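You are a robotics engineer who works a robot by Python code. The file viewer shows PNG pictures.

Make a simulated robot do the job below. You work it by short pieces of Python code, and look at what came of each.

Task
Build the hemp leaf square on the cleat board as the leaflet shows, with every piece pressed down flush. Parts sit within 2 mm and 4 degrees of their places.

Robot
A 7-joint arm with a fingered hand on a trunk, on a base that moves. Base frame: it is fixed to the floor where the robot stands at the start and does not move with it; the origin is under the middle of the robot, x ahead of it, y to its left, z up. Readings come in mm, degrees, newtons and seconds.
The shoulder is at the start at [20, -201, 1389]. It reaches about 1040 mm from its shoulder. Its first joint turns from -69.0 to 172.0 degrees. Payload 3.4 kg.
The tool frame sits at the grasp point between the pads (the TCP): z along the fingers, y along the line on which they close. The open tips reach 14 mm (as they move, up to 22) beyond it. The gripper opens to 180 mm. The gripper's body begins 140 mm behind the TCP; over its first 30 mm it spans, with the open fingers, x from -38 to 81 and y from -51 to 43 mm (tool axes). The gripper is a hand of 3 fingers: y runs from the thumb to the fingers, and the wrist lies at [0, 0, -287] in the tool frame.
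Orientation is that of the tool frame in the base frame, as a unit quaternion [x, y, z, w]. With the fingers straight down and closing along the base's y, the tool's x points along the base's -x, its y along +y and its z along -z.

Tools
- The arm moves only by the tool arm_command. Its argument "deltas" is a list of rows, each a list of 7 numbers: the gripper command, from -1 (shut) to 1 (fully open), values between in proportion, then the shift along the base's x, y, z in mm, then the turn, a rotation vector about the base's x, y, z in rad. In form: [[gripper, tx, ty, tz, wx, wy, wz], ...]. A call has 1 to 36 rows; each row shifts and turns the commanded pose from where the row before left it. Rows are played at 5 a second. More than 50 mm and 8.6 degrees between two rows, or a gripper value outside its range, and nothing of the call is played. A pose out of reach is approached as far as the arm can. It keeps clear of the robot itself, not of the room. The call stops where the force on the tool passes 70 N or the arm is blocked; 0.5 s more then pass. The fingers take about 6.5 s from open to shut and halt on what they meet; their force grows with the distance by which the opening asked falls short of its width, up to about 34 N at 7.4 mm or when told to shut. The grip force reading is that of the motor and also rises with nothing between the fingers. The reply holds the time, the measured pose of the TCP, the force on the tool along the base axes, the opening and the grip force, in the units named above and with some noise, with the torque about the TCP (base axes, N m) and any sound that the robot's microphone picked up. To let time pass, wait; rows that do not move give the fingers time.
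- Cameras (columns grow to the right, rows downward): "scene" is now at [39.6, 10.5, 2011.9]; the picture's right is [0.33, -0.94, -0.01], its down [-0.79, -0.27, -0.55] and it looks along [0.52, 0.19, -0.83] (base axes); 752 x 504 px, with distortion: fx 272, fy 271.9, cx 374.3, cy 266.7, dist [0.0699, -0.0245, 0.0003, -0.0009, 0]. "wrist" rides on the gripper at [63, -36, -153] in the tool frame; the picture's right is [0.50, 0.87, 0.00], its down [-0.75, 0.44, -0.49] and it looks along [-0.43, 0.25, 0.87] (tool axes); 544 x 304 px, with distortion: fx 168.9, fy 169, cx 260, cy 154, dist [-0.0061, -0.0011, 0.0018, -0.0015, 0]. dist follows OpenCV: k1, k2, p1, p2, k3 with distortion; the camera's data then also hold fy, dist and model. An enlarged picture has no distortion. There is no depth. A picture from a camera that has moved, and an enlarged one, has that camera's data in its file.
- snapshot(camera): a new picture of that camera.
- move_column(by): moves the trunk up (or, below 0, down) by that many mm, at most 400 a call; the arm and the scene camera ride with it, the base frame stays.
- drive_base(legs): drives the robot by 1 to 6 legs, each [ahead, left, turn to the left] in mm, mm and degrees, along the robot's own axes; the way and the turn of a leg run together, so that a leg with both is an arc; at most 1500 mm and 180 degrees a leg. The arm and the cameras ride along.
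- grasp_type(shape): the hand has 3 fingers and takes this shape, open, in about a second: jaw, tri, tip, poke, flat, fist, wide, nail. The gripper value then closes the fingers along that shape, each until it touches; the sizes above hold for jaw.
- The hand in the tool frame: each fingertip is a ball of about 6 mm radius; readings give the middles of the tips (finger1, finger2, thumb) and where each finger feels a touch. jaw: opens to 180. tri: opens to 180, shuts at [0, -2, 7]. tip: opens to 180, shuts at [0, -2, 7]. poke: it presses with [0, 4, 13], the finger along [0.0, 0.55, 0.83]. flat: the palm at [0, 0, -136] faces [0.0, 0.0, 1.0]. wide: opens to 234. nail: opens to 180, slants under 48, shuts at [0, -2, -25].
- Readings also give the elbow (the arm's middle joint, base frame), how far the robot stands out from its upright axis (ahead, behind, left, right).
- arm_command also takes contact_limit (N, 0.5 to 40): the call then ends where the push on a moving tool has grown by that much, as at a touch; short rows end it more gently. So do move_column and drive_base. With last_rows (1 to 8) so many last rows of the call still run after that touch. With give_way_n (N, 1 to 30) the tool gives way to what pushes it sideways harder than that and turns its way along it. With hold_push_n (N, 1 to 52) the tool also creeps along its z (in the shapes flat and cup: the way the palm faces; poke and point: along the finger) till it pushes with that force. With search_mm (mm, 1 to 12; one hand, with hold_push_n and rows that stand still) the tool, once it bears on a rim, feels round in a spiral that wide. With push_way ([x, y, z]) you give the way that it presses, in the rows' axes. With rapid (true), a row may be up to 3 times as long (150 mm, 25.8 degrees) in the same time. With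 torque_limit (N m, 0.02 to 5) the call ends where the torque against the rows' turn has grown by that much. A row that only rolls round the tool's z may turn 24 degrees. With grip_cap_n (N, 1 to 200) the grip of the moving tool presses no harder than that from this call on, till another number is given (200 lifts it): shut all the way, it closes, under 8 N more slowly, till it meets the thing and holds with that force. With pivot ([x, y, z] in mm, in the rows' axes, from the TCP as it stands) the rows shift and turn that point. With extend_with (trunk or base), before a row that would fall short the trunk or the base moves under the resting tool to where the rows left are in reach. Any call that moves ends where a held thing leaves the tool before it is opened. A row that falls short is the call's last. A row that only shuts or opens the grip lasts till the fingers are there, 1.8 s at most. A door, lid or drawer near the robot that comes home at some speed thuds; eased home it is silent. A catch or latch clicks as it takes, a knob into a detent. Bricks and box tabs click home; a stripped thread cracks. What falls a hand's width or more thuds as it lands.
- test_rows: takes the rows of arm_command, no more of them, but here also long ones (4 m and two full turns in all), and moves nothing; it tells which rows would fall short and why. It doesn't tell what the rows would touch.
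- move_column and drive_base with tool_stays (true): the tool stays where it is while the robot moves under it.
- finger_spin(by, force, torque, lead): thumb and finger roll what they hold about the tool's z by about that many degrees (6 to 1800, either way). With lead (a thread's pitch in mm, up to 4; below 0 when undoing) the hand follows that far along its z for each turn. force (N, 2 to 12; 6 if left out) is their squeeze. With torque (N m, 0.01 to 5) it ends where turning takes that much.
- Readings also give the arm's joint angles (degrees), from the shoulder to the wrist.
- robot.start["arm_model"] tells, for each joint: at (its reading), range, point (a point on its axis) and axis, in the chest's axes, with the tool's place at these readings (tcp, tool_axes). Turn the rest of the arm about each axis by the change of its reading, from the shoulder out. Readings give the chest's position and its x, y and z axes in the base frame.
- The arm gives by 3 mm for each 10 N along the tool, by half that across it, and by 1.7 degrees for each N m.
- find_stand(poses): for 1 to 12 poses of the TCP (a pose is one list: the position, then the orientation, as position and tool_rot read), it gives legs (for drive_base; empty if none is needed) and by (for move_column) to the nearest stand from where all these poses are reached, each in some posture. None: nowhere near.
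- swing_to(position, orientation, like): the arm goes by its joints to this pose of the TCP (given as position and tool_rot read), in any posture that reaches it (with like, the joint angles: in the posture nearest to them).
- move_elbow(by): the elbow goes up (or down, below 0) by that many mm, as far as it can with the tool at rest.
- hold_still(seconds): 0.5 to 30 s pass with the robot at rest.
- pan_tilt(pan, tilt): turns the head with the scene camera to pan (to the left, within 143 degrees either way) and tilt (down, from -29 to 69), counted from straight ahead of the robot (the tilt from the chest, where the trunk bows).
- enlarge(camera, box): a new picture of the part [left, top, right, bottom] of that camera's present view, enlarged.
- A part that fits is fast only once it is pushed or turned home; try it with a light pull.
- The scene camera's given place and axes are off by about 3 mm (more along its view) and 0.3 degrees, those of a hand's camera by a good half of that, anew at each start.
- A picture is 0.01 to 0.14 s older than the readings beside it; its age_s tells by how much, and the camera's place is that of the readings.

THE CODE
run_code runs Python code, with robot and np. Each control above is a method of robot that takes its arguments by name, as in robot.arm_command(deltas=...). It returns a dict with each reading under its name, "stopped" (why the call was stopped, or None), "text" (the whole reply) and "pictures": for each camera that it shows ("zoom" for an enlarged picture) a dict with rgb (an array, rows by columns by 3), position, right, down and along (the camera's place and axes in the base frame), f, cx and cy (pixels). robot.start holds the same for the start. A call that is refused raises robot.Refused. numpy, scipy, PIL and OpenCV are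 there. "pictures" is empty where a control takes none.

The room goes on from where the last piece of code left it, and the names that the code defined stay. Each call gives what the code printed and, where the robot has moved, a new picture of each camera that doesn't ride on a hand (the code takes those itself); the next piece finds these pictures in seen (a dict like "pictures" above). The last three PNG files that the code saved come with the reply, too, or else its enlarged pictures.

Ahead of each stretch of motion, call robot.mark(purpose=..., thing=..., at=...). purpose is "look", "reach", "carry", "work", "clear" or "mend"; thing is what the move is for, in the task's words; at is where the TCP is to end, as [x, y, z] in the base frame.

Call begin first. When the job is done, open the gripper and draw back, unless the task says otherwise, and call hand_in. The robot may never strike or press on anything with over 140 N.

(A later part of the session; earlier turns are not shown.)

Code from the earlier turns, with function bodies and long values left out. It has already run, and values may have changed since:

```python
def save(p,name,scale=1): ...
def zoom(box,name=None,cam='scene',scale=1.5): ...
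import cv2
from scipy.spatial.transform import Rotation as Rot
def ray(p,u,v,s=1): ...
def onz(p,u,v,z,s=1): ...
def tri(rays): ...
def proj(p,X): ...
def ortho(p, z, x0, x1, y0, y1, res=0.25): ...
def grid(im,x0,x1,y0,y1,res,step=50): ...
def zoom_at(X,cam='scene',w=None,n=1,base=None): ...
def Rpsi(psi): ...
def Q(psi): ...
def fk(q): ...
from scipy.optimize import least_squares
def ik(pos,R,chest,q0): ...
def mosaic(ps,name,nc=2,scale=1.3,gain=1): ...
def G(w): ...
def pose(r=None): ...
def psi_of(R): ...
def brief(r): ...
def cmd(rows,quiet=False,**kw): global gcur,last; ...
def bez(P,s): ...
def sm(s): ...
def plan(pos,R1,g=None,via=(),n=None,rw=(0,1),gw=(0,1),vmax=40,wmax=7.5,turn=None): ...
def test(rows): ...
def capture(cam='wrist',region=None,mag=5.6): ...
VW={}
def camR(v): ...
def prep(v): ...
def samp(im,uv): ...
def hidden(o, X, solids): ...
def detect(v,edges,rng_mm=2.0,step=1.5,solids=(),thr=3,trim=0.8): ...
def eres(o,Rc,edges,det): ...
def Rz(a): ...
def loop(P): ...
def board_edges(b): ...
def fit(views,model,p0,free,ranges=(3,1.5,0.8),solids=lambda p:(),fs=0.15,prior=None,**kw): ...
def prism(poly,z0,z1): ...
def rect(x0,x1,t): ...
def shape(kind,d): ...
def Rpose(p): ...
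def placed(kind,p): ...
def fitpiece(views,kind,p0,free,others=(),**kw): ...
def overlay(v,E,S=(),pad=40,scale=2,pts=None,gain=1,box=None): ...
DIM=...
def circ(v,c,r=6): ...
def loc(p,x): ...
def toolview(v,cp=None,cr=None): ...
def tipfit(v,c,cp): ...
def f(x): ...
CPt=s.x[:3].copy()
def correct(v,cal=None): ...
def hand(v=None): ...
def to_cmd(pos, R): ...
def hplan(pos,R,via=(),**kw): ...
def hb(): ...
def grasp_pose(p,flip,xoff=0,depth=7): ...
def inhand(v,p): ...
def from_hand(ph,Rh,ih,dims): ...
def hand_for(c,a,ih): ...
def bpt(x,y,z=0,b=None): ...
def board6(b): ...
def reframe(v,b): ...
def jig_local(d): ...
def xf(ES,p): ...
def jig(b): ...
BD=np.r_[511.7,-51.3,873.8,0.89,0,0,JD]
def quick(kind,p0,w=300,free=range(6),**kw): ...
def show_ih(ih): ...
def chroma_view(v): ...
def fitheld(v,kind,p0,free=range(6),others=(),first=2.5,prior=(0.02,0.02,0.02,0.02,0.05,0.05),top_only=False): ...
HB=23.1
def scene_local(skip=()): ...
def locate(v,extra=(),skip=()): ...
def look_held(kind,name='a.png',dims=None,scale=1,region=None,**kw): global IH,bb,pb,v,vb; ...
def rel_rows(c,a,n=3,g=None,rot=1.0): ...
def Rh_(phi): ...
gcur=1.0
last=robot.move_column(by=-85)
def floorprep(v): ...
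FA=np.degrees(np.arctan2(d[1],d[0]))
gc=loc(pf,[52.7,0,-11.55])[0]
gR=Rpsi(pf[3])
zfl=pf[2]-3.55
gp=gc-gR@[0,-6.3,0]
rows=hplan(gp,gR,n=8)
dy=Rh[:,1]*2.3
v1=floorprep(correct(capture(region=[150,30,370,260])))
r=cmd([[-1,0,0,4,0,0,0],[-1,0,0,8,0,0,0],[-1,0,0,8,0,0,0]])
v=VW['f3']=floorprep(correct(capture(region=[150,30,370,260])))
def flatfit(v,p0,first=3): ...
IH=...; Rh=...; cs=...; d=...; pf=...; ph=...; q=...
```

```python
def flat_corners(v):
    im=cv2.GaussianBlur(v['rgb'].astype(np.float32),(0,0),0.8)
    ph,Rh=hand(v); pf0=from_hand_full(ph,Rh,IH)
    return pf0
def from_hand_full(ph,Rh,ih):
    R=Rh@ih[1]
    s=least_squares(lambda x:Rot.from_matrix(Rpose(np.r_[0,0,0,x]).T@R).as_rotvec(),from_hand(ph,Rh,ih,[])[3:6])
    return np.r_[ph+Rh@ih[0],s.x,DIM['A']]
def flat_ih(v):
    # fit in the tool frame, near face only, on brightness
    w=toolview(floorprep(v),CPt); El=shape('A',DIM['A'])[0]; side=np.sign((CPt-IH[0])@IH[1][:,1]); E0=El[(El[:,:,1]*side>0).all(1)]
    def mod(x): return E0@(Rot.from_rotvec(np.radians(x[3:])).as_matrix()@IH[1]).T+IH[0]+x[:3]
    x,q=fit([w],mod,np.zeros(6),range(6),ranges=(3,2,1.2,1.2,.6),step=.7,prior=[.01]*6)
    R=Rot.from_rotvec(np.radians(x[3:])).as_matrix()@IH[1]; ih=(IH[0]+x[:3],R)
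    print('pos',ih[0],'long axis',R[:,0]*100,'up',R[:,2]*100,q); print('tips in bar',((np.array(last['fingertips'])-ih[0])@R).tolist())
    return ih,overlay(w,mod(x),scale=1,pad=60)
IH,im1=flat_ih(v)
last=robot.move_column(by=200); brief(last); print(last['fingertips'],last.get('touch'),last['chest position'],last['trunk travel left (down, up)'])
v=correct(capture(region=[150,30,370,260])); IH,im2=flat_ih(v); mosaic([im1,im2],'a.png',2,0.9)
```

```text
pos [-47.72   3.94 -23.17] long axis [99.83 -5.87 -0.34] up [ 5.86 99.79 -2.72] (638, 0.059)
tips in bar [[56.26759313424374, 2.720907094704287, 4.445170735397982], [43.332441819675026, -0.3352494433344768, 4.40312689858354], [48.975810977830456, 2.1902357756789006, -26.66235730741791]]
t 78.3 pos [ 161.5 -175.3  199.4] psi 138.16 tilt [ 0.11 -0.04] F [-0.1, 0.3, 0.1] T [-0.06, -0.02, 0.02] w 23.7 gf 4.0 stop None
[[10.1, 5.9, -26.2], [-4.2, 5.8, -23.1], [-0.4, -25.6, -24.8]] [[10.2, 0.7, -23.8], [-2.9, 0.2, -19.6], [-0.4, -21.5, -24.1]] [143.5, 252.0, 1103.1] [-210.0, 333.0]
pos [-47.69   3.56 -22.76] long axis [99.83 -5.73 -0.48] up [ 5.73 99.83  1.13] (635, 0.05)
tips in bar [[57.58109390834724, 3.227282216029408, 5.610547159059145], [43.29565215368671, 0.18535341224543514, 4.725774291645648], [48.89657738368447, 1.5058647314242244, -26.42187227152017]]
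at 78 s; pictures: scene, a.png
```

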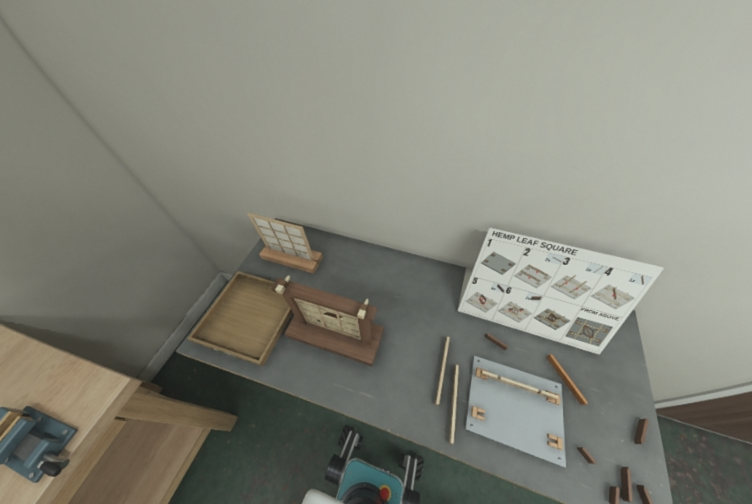

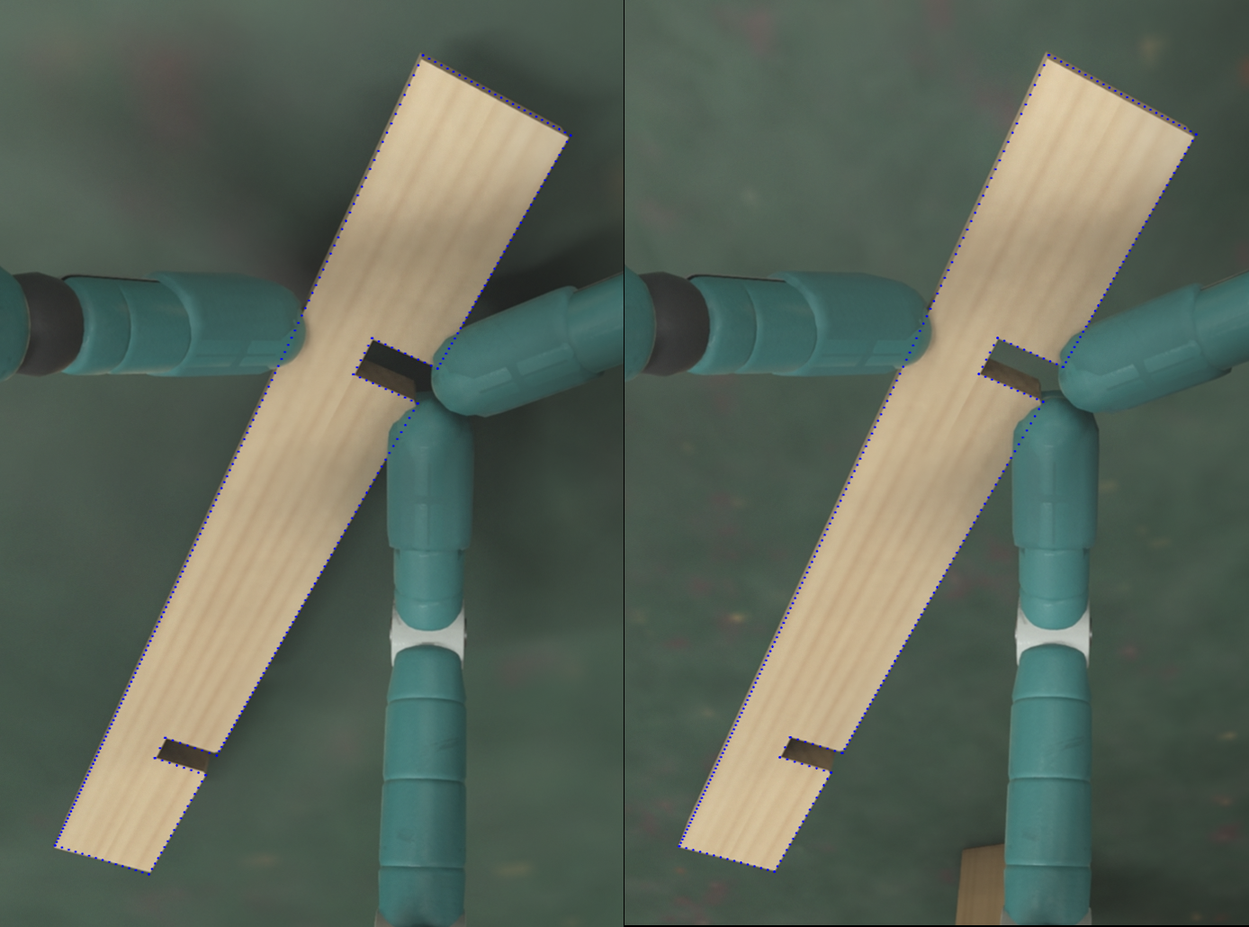

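```python
last=robot.move_column(by=286); brief(last); print(last['fingertips'],last.get('touch'),last['chest position'],last['trunk travel left (down, up)'],last['joint angles'],last['elbow'])
v=correct(capture(region=[150,30,370,260])); IH,im2=flat_ih(v); save({'rgb':im2},'a.png',0.6)
IHs=(IH[0],Rot.from_rotvec([0,0,np.radians(-3.3)]).as_matrix()@np.array([[1,0,0],[0,0,1],[0,-1,0.]]))
ZT=861.7
tp,tR=hand_for([356,-146,ZT+HB+22],130,IHs); print(tp,tR)
ph,_=hand()
rows=hplan(tp,tR,via=[[170,-215,760],[130,-230,1000],[250,-170,935]],n=34,rw=(0.1,0.8),vmax=36); print(len(rows)); test(rows)
def simulate(rows):
    p,R=hand(); out=[]
    for r_ in rows:
        p=p+r_[1:4]; R=Rot.from_rotvec(r_[4:]).as_matrix()@R; out.append((p,R))
    return out
for p_,R_ in simulate(rows)[8::2]: print(p_,'far end low corner',p_+R_@(IH[0]+IH[1]@[-97.5,0,-23]),'wrist',p_+R_@[0,0,-287])
```

```text
t 82.2 pos [ 161.6 -177.1  486.7] psi 138.16 tilt [ 0.17 -0.19] F [-1.0, 0.1, -0.6] T [0.01, 0.01, -0.02] w 24.0 gf 4.6 stop None
[[10.0, 5.2, -27.4], [-4.1, 5.7, -24.5], [0.1, -27.4, -25.3]] [[8.5, -0.3, -22.0], [-3.4, 0.7, -21.7], [0.0, -23.1, -25.5]] [90.0, 250.0, 1389.1] [-496.0, 47.0] [-20.1, 46.1, -53.3, 70.8, 17.6, -23.2, 0.8] [30.6, -205.0, 1115.8]
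pos [-46.27   3.65 -24.53] long axis [99.73 -7.14 -1.85] up [ 7.12 99.74 -1.21] (634, 0.104)
tips in bar [[56.05978155284698, 1.7644770727670662, 5.580943134745119], [41.908913922193115, -0.8683610502211513, 5.041398217381664], [48.474460025390265, 0.20567012583089012, -27.663801084864776]]
[344.97 -94.68 905.82] [[-0.64  0.04  0.77]
 [ 0.76 -0.04  0.64]
 [ 0.06  1.    0.  ]]
34
every row is in reach
fingertips at the last pose, as now bent (base frame): [[316.0, -102.0, 911.0], [327.0, -112.0, 911.0], [323.0, -107.0, 879.0]]
[ 163.23 -198.95  665.38] far end low corner [ 256.54 -310.75  688.1 ] wrist [ 115.47 -239.55  945.45]
[ 163.64 -203.89  730.19] far end low corner [ 252.4  -319.7   751.02] wrist [  83.33 -273.12  996.89]
[ 166.41 -206.28  791.89] far end low corner [ 250.36 -326.21  809.03] wrist [  50.95 -306.1  1034.94]
[ 173.27 -205.06  845.05] far end low corner [ 252.87 -328.55  856.66] wrist [  24.23 -333.67 1053.89]
[ 185.48 -199.58  885.85] far end low corner [ 261.83 -325.56  890.56] wrist [   8.09 -352.03 1052.16]
[ 203.38 -189.8   912.69] far end low corner [ 277.89 -316.93  909.97] wrist [   5.15 -359.23 1032.54]
[ 226.15 -176.28  926.34] far end low corner [ 300.15 -303.37  916.64] wrist [  15.01 -355.65 1001.27]
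[ 251.91 -160.16  929.49] far end low corner [ 326.32 -286.45  914.13] wrist [  34.49 -343.79  966.54]
[ 278.19 -142.95  925.94] far end low corner [ 353.29 -268.31  906.8 ] wrist [  58.68 -327.51  936.78]
[ 302.4  -126.33  919.5 ] far end low corner [ 377.88 -251.22  898.85] wrist [  82.55 -310.81  919.59]
[ 322.37 -111.95  913.12] far end low corner [ 397.85 -236.84  892.45] wrist [ 102.51 -296.43  913.12]
[ 336.55 -101.26  908.47] far end low corner [ 412.03 -226.15  887.81] wrist [ 116.7  -285.74  908.47]
[344.   -95.45 906.11] far end low corner [ 419.48 -220.34  885.45] wrist [ 124.14 -279.93  906.11]
at 82 s; pictures: scene, a.png
```

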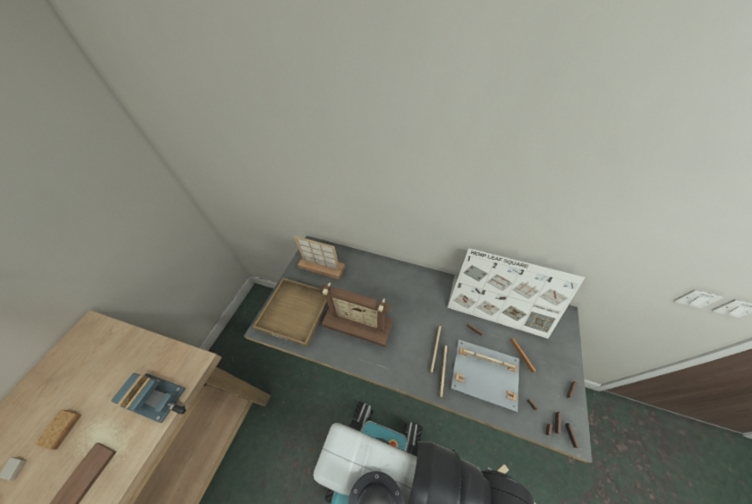

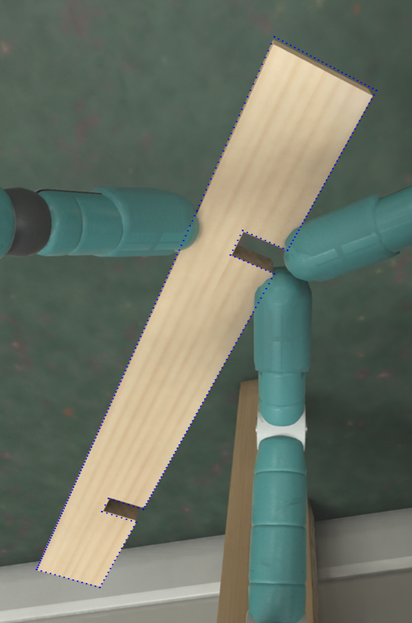

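```python
tp,tR=hand_for([356,-146,ZT+HB+30],130,IHs)
robot.mark(purpose='mend',thing='fallen notched bar',at=[350,-91,884])
rows=hplan(tp,tR,via=[[170,-215,760],[130,-220,1010],[250,-150,950]],n=36,rw=(0.1,0.8),vmax=36); test(rows)
r=cmd(rows); print(r['fingertips'],r.get('touch'),r['joint angles'],r['elbow'])
v=VW['f4']=correct(capture(region=[60,0,420,304])); save(v,'a.png',0.7)
sv=capture('scene',[410,360,580,470]); save(sv,'b.png'); hb()
```

```text
every row is in reach
fingertips at the last pose, as now bent (base frame): [[316.0, -102.0, 919.0], [327.0, -111.0, 919.0], [323.0, -107.0, 887.0]]
t 92.4 pos [343.3 -92.6 913.8] psi 130.06 tilt [43.85 36.88] F [0.7, 0.1, 0.4] T [0.02, -0.01, 0.01] w 23.8 gf 5.0 stop None
[[9.9, 5.4, -26.2], [-4.1, 5.5, -23.7], [0.1, -27.4, -25.3]] [[8.9, -0.4, -22.9], [-3.1, 0.7, -20.9], [-0.5, -23.1, -25.8]] [-32.0, 4.3, 52.9, 99.4, 117.4, -91.2, -94.3] [-77.0, 2.4, 1057.4]
hand [343.4  -93.47 912.59] psi 130.07 tilt [43.84 36.89]
at 92 s; pictures: scene, a.png, b.png
```

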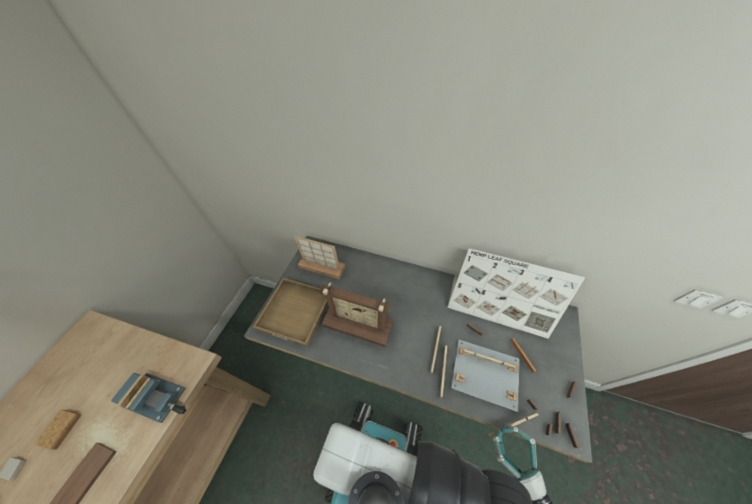

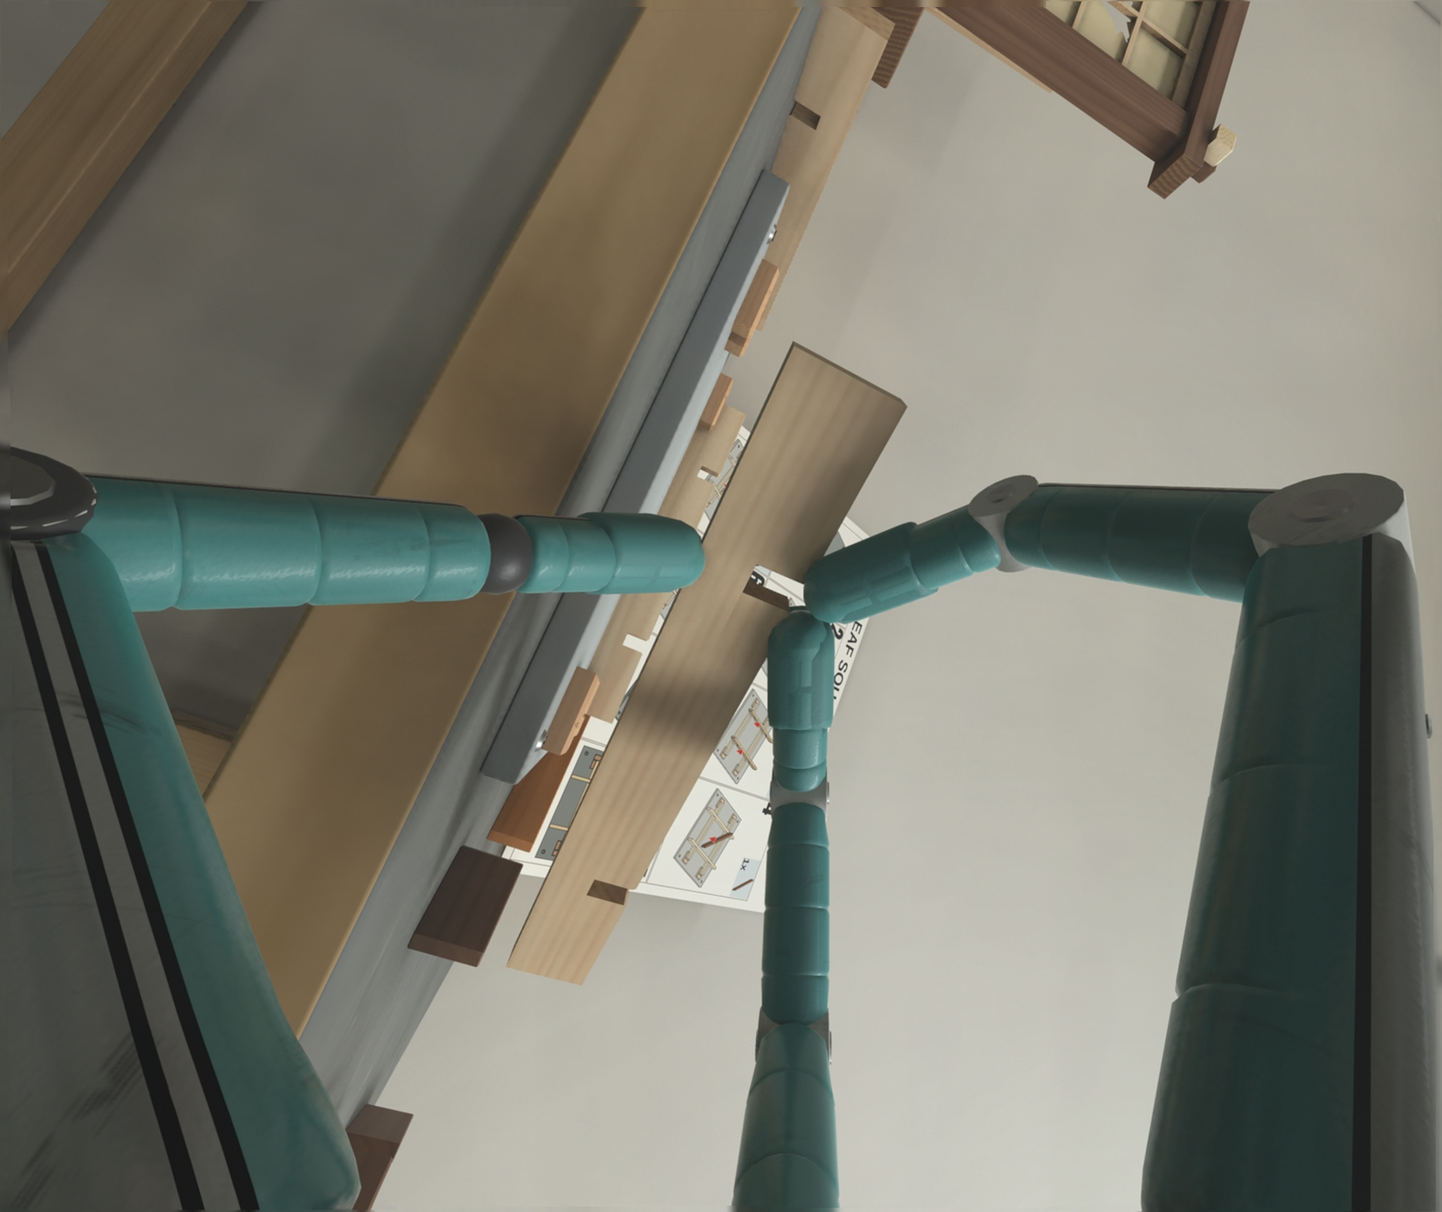

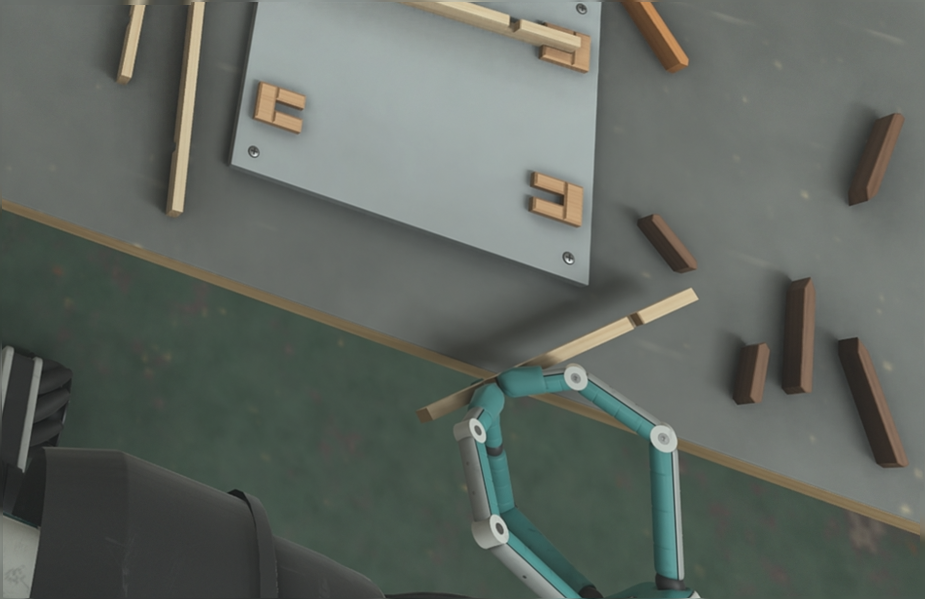

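```python
ES=scene_local()
bs,q=fit([sv],lambda b:xf(ES,b)[0][:4],BD[:6],[0,1,3],ranges=(6,3,1.5),solids=lambda b:xf(ES,b)[1])
bs,q=fit([sv],lambda b:xf(ES,b)[0],bs,[0,1,2,3],ranges=(1.5,1),solids=lambda b:xf(ES,b)[1]); print(bs,q)
def rebase(v,b):
    # move a view so that the board it sees lands on BD
    w=reframe(v,b); R=Rpose(BD); w['position']=R@w['position']+BD[:3]; w['right'],w['down'],w['along']=(R@camR(w)).T; return w
sw=rebase(sv,bs)
def tedge(x): return np.array([[[x[0]+x[1]*0.25,-370,ZT],[x[0]-x[1]*0.25,130,ZT]]])
te,q=fit([sw],tedge,[344,19],[0,1],ranges=(3,1.5,1)); print('edge',te,q)
obj=np.array([[97.55,3.55,-23.2],[97.55,3.55,0],[-97.55,3.55,0],[-97.55,3.55,-23.2],[56.37,3.55,-11.7],[49.12,3.55,-11.7],[-49.12,3.55,-11.7],[-56.37,3.55,-11.7]])
uv=np.array([(793.5,346),(906.5,407),(583,984),(507,966.5),(756,566),(744,590.5),(594,880),(587,895)])
uv=(uv+.5)/0.7-.5
p0=from_hand(*hand(v),IHs,DIM['A'])
s=least_squares(lambda x:(proj(v,loc(x,obj))-uv).ravel(),p0[:6]); print(p0[:6],s.x,s.fun)
pw=np.r_[s.x,DIM['A']]
ps,q=fitheld(sw,'A',pw,free=[0,1,3,4],first=4); print(ps[:6],q)
pw,q=fitpiece([v],'A',pw,range(6),ranges=(.8,.5)); print(pw[:6],q)
mosaic([overlay(v,np.concatenate([placed('A',pw)[0],tedge(te),jig(BD)[0][:4]]),placed('A',pw)[1],box=placed('A',pw)[0].reshape(-1,3),pad=150,scale=1),overlay(sw,np.concatenate([placed('A',ps)[0],tedge(te)]),placed('A',ps)[1],box=placed('A',ps)[0].reshape(-1,3),scale=2.3)],'a.png',2,0.9)
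```

```text
[508.64 -52.86 876.81   0.87   0.     0.  ] (870, 0.056)
edge [344.22  14.26] (266, 0.154)
[ 354.51 -144.77  913.77  130.08    0.15    0.16] [ 357.74 -144.78  913.62  129.28    2.48    0.28] [ 1.56  0.96  0.78 -0.91 -0.66  0.99  0.68  0.97 -0.21 -2.31 -3.6   2.82  1.49 -1.94 -0.17 -0.56]
[ 360.62 -144.58  913.62  129.04    1.82    0.28] (570, 0.073, 0.75)
[ 356.23 -144.94  913.31  129.51    1.68    0.21] (437, 0.041)
at 92 s; pictures: a.png
```

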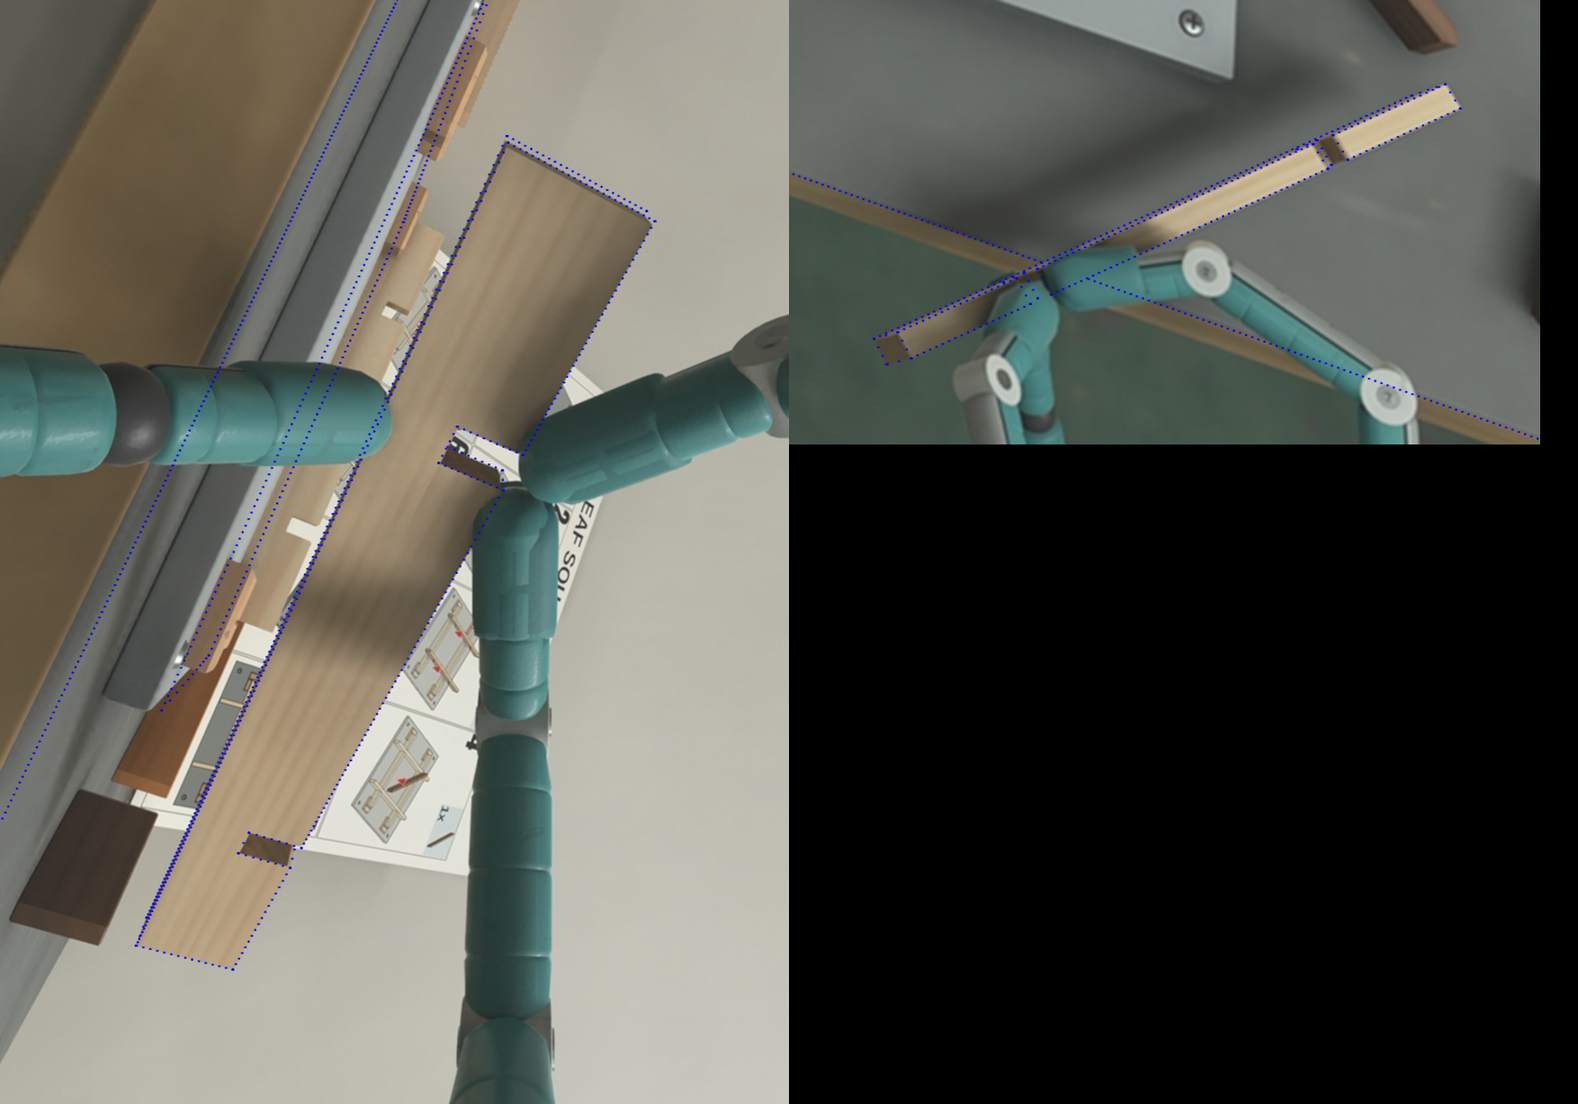

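```python
cNR=bpt(-99.05,-119,0); cNL=bpt(-99.05,119,0)
pts=np.array([cNR,cNR-[0,0,12],cNL,cNL-[0,0,12]]); uv2=(np.array([(513,785),(481,772),(787,181),(764,169)])+.5)/.7-.5
def shifted(v,d): w=dict(prep(v)); w['position']=v['position']+d; return w
s=least_squares(lambda d:(proj(shifted(v,d),pts)-uv2).ravel(),np.zeros(3)); print(s.x,s.fun)
vw=shifted(v,s.x); p0=pw.copy(); p0[:3]+=s.x; print(p0[:6])
ps,q=fitheld(sw,'A',p0,free=[0,1,3,4],first=4); print(ps[:6],q)
pj,q=fitpiece([vw,sw],'A',ps,range(6),ranges=(1.5,.8,.5)); print(pj[:6],q)
ph,Rh=hand(vw); print('thumb',ph+Rh@last['fingertips'][2])
save({'rgb':overlay(vw,np.concatenate([placed('A',pj)[0],tedge(te),jig(BD)[0][:4]]),placed('A',pj)[1],box=placed('A',pj)[0].reshape(-1,3),pad=150,scale=0.7)},'a.png')
```

```text
[2.15 0.89 2.49] [ 3.9  -0.51 -6.16 -1.13  5.31  4.69 -2.38 -2.61]
[ 358.38 -144.05  915.8   129.51    1.68    0.21]
[ 360.22 -143.82  915.8   129.03    1.84    0.21] (570, 0.067, 0.77)
[ 360.16 -143.75  915.92  129.      3.85    0.16] (847, 0.085)
thumb [ 325.11 -107.7   887.79]
at 92 s; pictures: a.png
```

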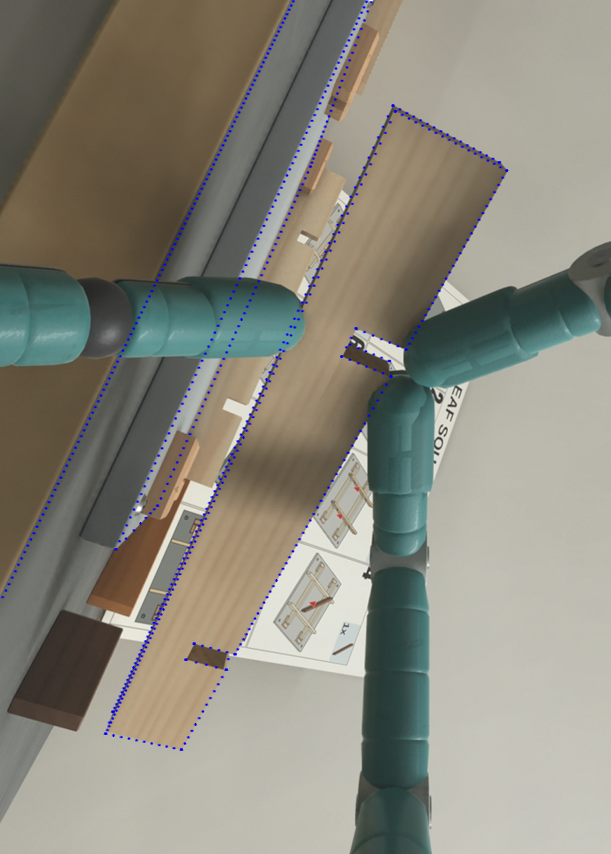

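```python
pj[4]=2.3
IH=inhand(vw,pj)
tp,tR=hand_for([364,-143,ZT+HB+2],129.3,IH)
w=Rot.from_matrix(tR@Rh.T).as_rotvec(); d=tp-ph; print(d,np.degrees(w))
fr=np.diff(sm(np.linspace(0,1,9)))
r=cmd([[-1,*(d*f),*(w*f)] for f in fr],contact_limit=3); print(r['fingertips'],r.get('touch'))
v=VW['f5']=correct(capture(region=[150,30,370,270])); save(v,'a.png',1)
sv=capture('scene',[440,380,580,470]); save(sv,'b.png',1.3)
```

```text
[  3.58   0.68 -28.14] [ 1.58 -1.68  0.3 ]
t 94.5 pos [346.8 -92.6 884.7] psi 130.70 tilt [43.48 37.25] F [0.1, 0.0, 0.3] T [0.01, -0.05, -0.01] w 23.8 gf 5.3 stop None
[[9.9, 5.4, -26.2], [-4.1, 5.5, -23.7], [0.1, -27.4, -25.3]] [[8.8, 0.4, -23.1], [-3.2, 0.3, -20.6], [0.3, -22.9, -25.1]]
at 95 s; pictures: scene, a.png, b.png
```

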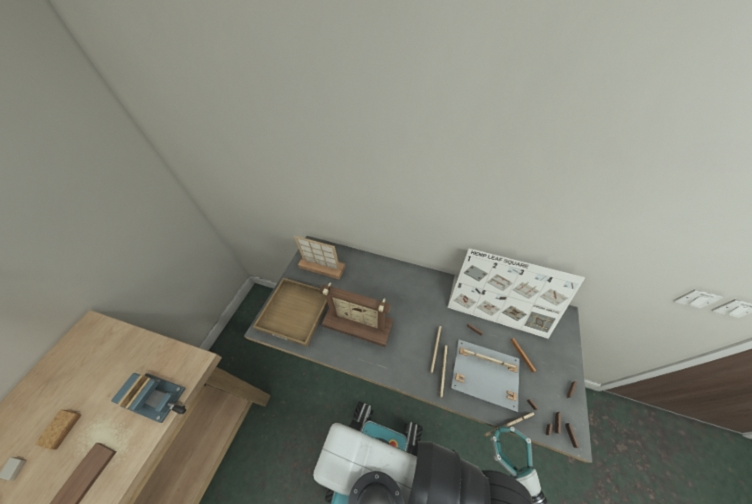

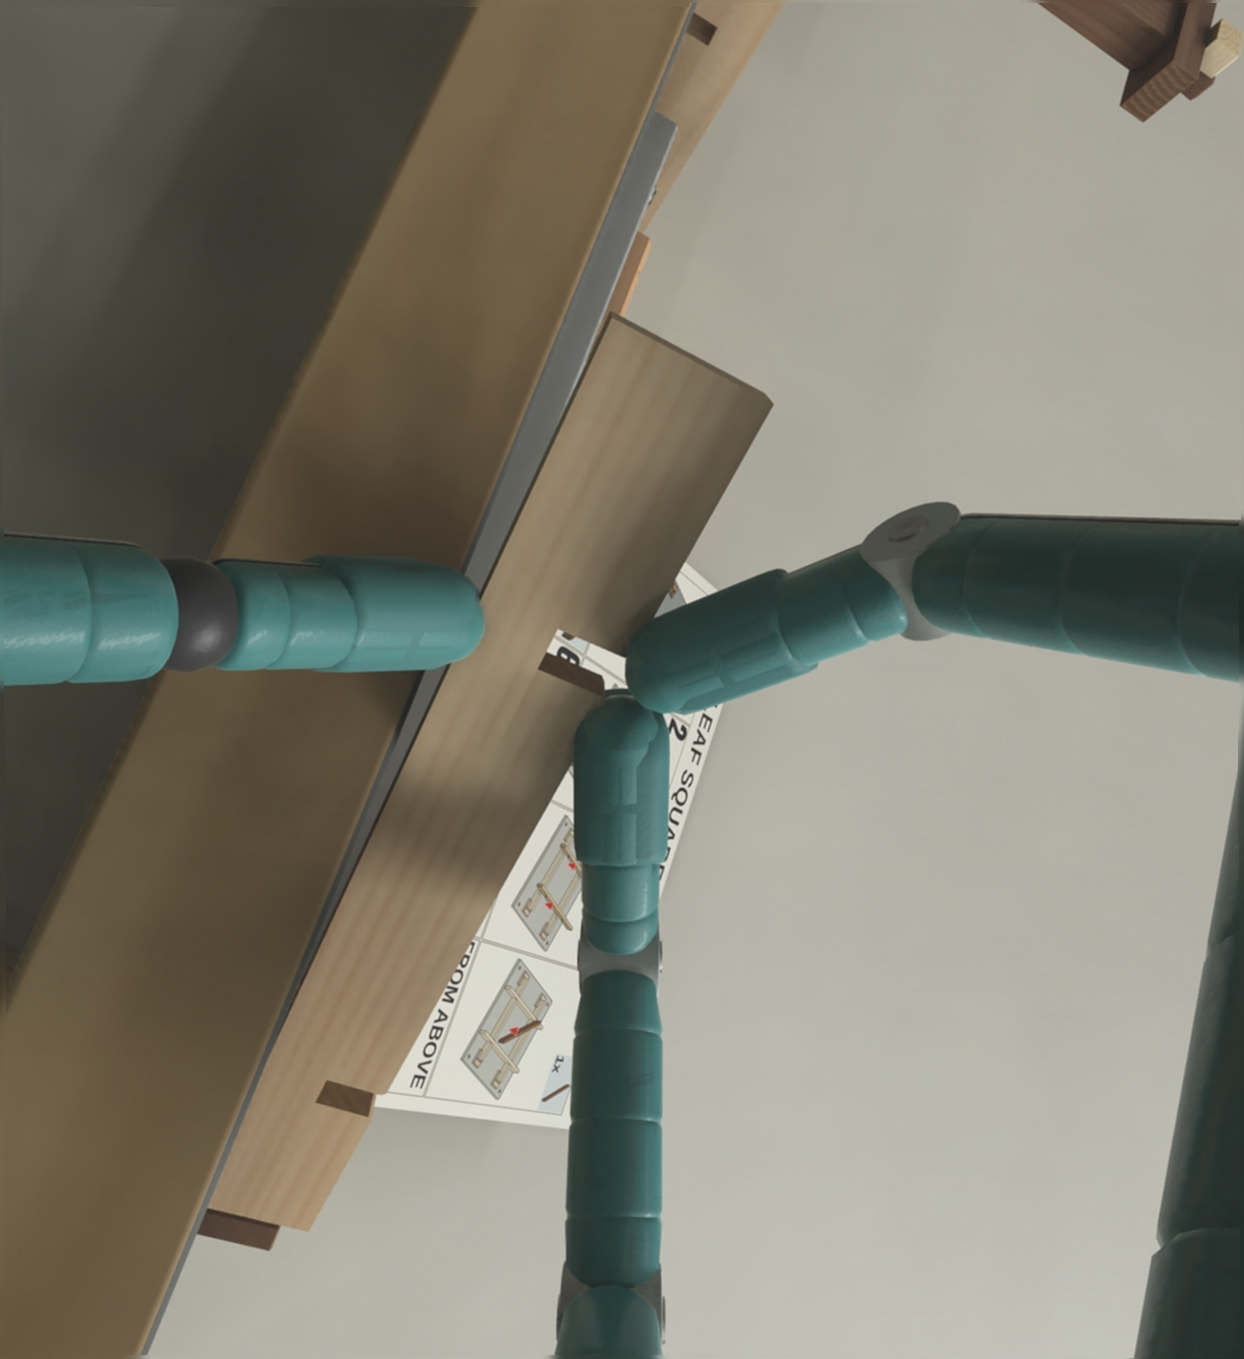

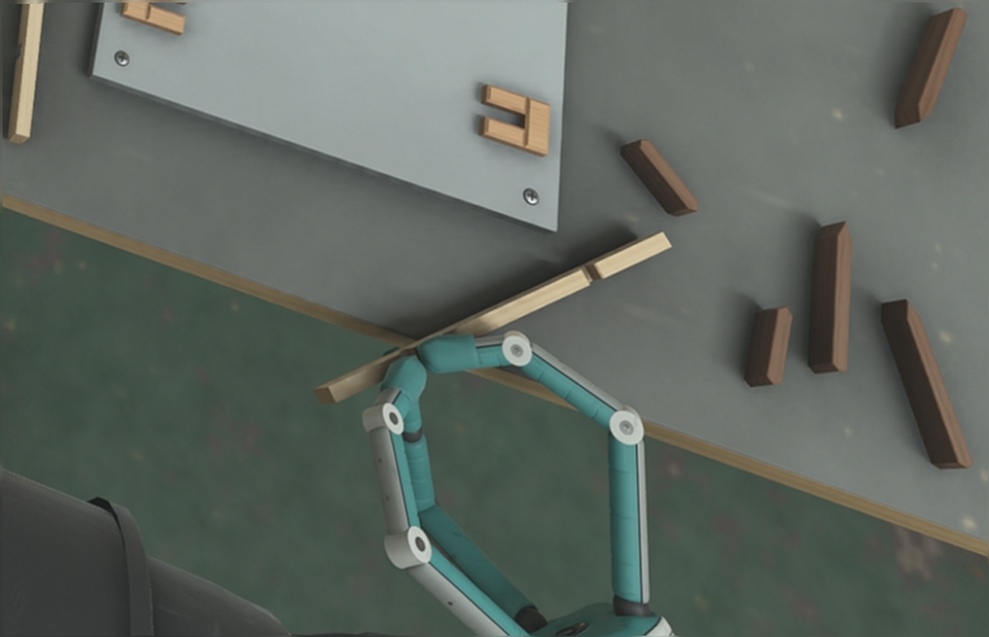

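```python
pw=from_hand(*hand(v),IH,DIM['A'])
pw,q=fitpiece([v],'A',pw,[2,5],ranges=(1,.5)); print(pw[:6],q,v['position'])
# table top edge height along the known edge line
for uvp in [(152,1350),(200,1232),(398,730),(693,18)]:
    o,d=ray(v,*uvp); n=np.array([1,0.01426,0]); t=((np.array([344.2-2.2,-120,0])-o)@n)/(d@n); print(o+t*d)
print('bar bottom',loc(pw,[[30,0,-23.1],[-97,0,-23.1]]))
ps,q=fitheld(rebase(sv,bs),'A',np.r_[364,-143,887,129.5,0,0,DIM['A']],free=[0,1,3,4],first=3); print(ps[:6],q)
save({'rgb':v['rgb'][640:860,300:520]},'a.png',4)
```

```text
[ 362.23 -143.4   885.14  129.55   -0.15    0.24] (451, 0.221) [ 192.97 -141.05  850.09]
[ 343.31 -212.05  859.26]
[ 343.09 -196.75  859.3 ]
[ 342.03 -122.13  858.63]
[339.97  22.66 859.74]
bar bottom [[ 343.23 -120.3   861.91]
 [ 424.11 -218.22  862.44]]
[ 363.97 -143.72  887.    129.45   -1.5     0.  ] (555, 0.072, 0.78)
at 95 s; pictures: a.png
```

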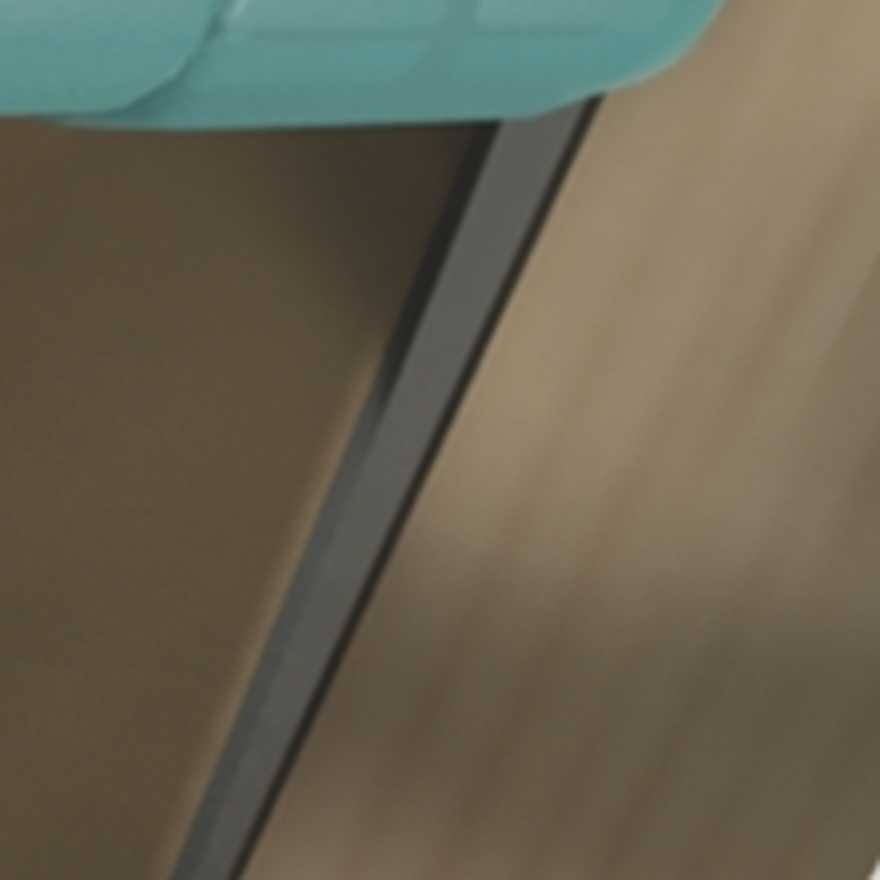

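```python
r=cmd([[-1,0,0,-0.7,0,0,0]]*4,contact_limit=2.5); print(r['fingertips'],r.get('touch'))
v=correct(capture(region=[150,30,370,270])); mosaic([cv2.resize(v['rgb'][640:860,300:520],None,fx=3,fy=3),cv2.resize(v['rgb'],None,fx=.5,fy=.5,interpolation=cv2.INTER_AREA)],'a.png',2,1)
```

```text
t 95.6 pos [347.5 -91.2 884.3] psi 130.63 tilt [43.53 37.18] F [-0.3, 0.1, 1.0] T [-0.04, -0.01, 0.02] w 23.8 gf 5.0 stop None
[[9.9, 5.4, -26.2], [-4.1, 5.5, -23.7], [0.1, -27.4, -25.3]] [[9.2, -0.1, -23.2], [-2.6, 0.8, -21.3], [-0.1, -23.0, -25.5]]
at 96 s; pictures: scene, a.png
```

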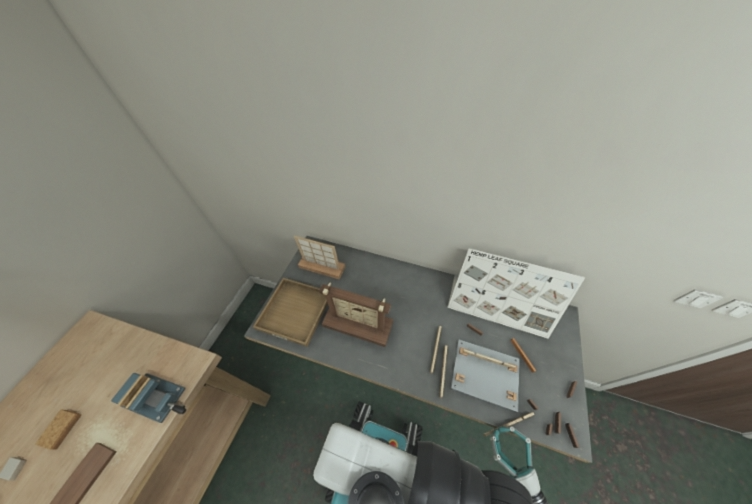

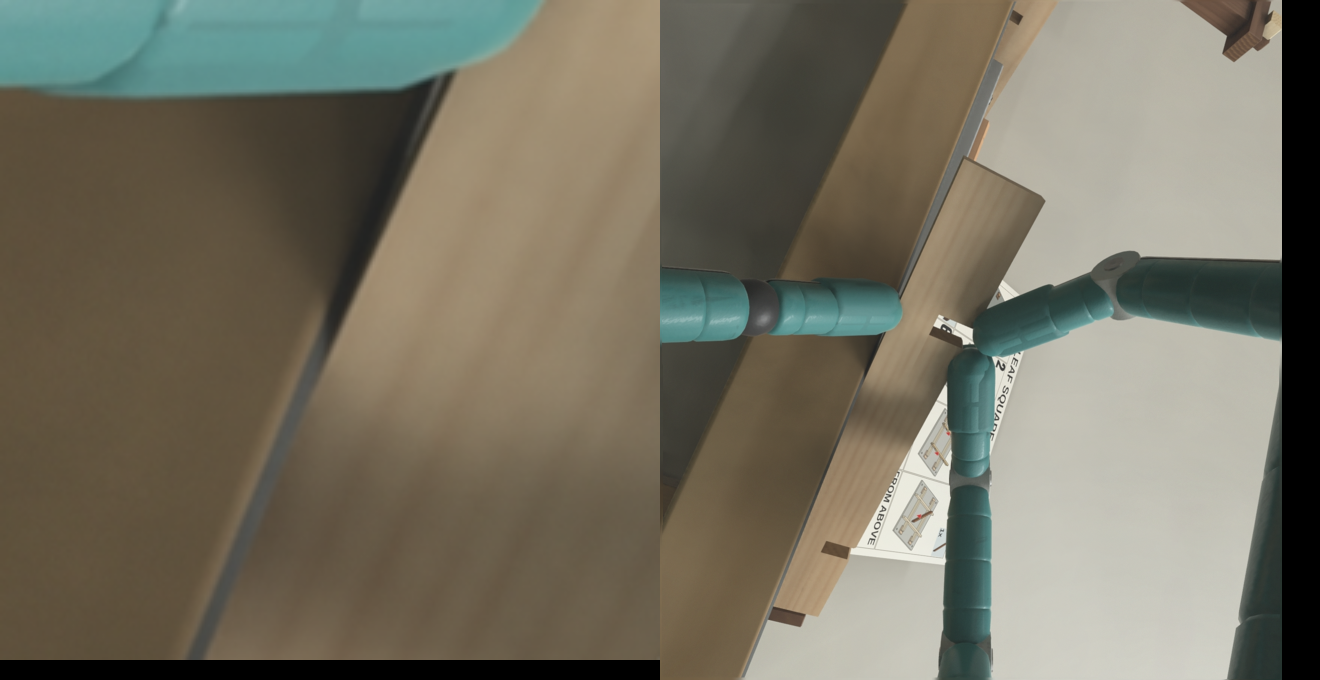

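```python
def peek(name='a.png'):
    z=robot.enlarge(camera='wrist',box=[110,70,400,260])['pictures']['zoom']; z2_=robot.enlarge(camera='wrist',box=[200,115,300,175])['pictures']['zoom']
    zs=robot.enlarge(camera='scene',box=[475,400,555,450])['pictures']['zoom']
    mosaic([z,z2_,cv2.resize(zs['rgb'],None,fx=.61,fy=.61)],name,3,1)
r=cmd([[G(27),0,0,0,0,0,0]]*2); print(r['fingertips'],r.get('touch')); peek()
```

```text
t 96.3 pos [347.7 -90.6 882.3] psi 130.63 tilt [43.53 37.19] F [-0.7, 0.0, 0.4] T [0.0, 0.0, 0.02] w 26.4 gf 0.0 stop None
[[11.2, 5.5, -25.9], [-4.7, 7.4, -24.2], [-0.3, -27.8, -24.4]] [None, [-6.8, 2.2, -24.2], None]
at 96 s; pictures: scene, a.png
```

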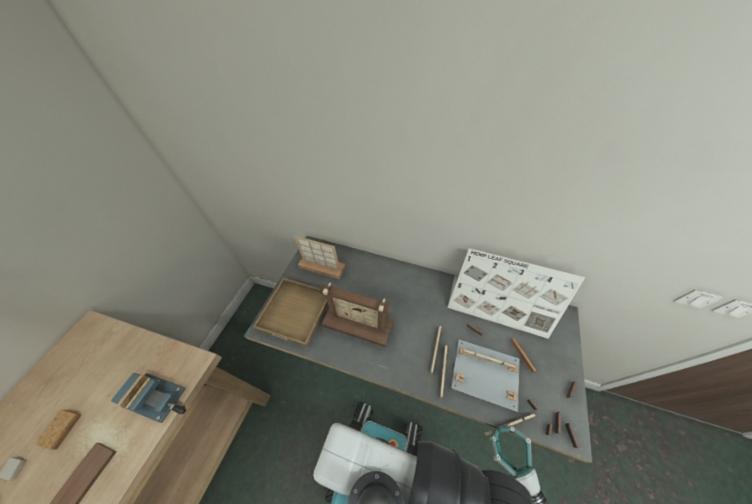

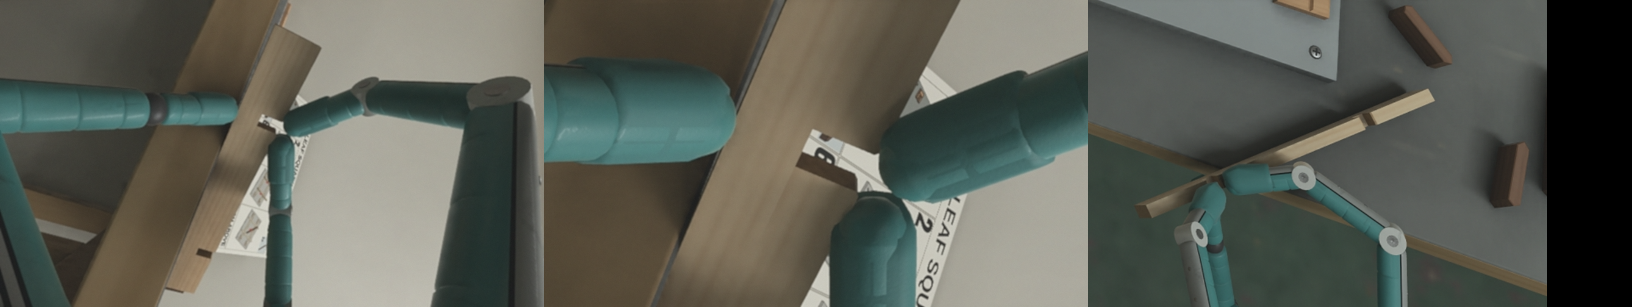

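```python
r=cmd([[G(31),0,0,0,0,0,0],[G(35),0,0,0,0,0,0]]); print(r['fingertips'],r.get('touch')); peek()
if r['fingertips'][2][1]<-28:
    r=cmd([[G(40),0,0,0,0,0,0],[G(46),0,0,0,0,0,0]]); print(r['fingertips'],r.get('touch')); peek('b.png')
```

```text
t 97.7 pos [347.8 -90.5 882.3] psi 130.63 tilt [43.53 37.19] F [-0.8, -0.2, 0.5] T [0.01, -0.01, 0.01] w 29.9 gf 0.3 stop None
[[17.7, 9.5, -26.7], [-13.2, 9.5, -24.0], [0.1, -23.0, -25.1]] [None, [-10.6, 5.2, -19.5], [-0.4, -17.7, -22.8]]
at 98 s; pictures: scene, a.png
```

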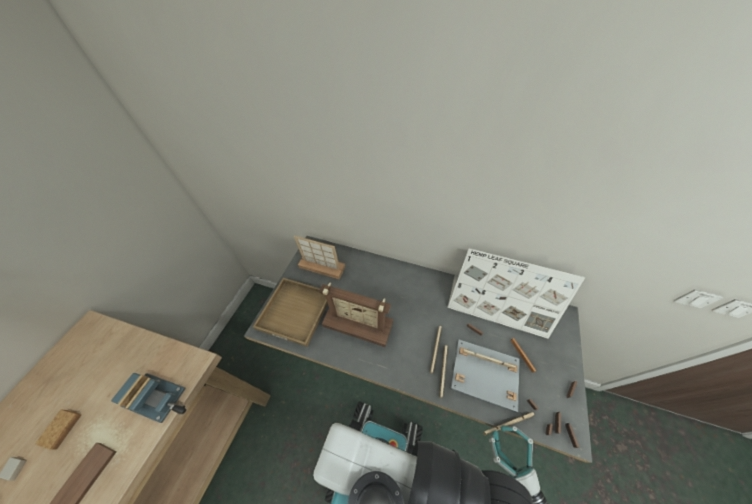

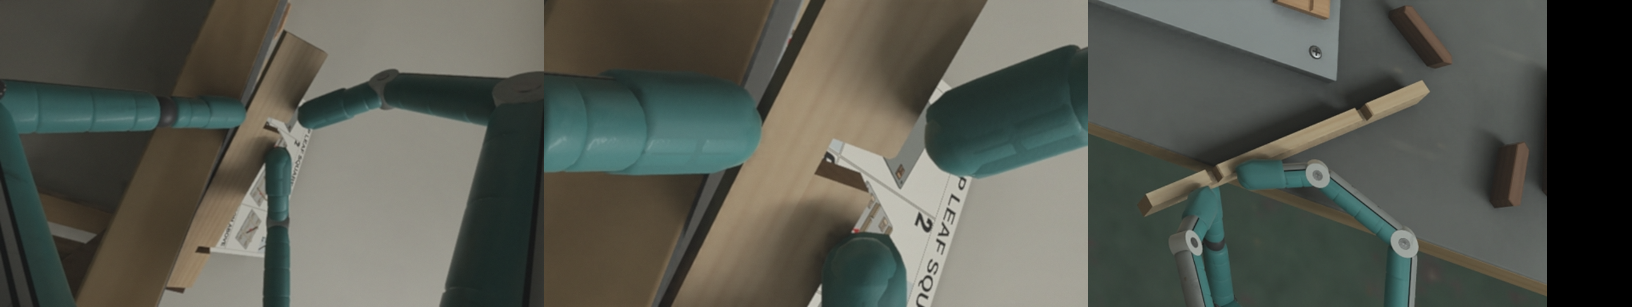

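```python
v=correct(capture(region=[150,30,370,270])); sv=capture('scene',[440,380,580,470]); sw=rebase(sv,bs)
save({'rgb':sv['rgb'][140:340,210:550]},'b.png',4)
save({'rgb':v['rgb'][280:1300,150:850]},'a.png',1.2)
```

```text
at 98 s; pictures: b.png, a.png
```

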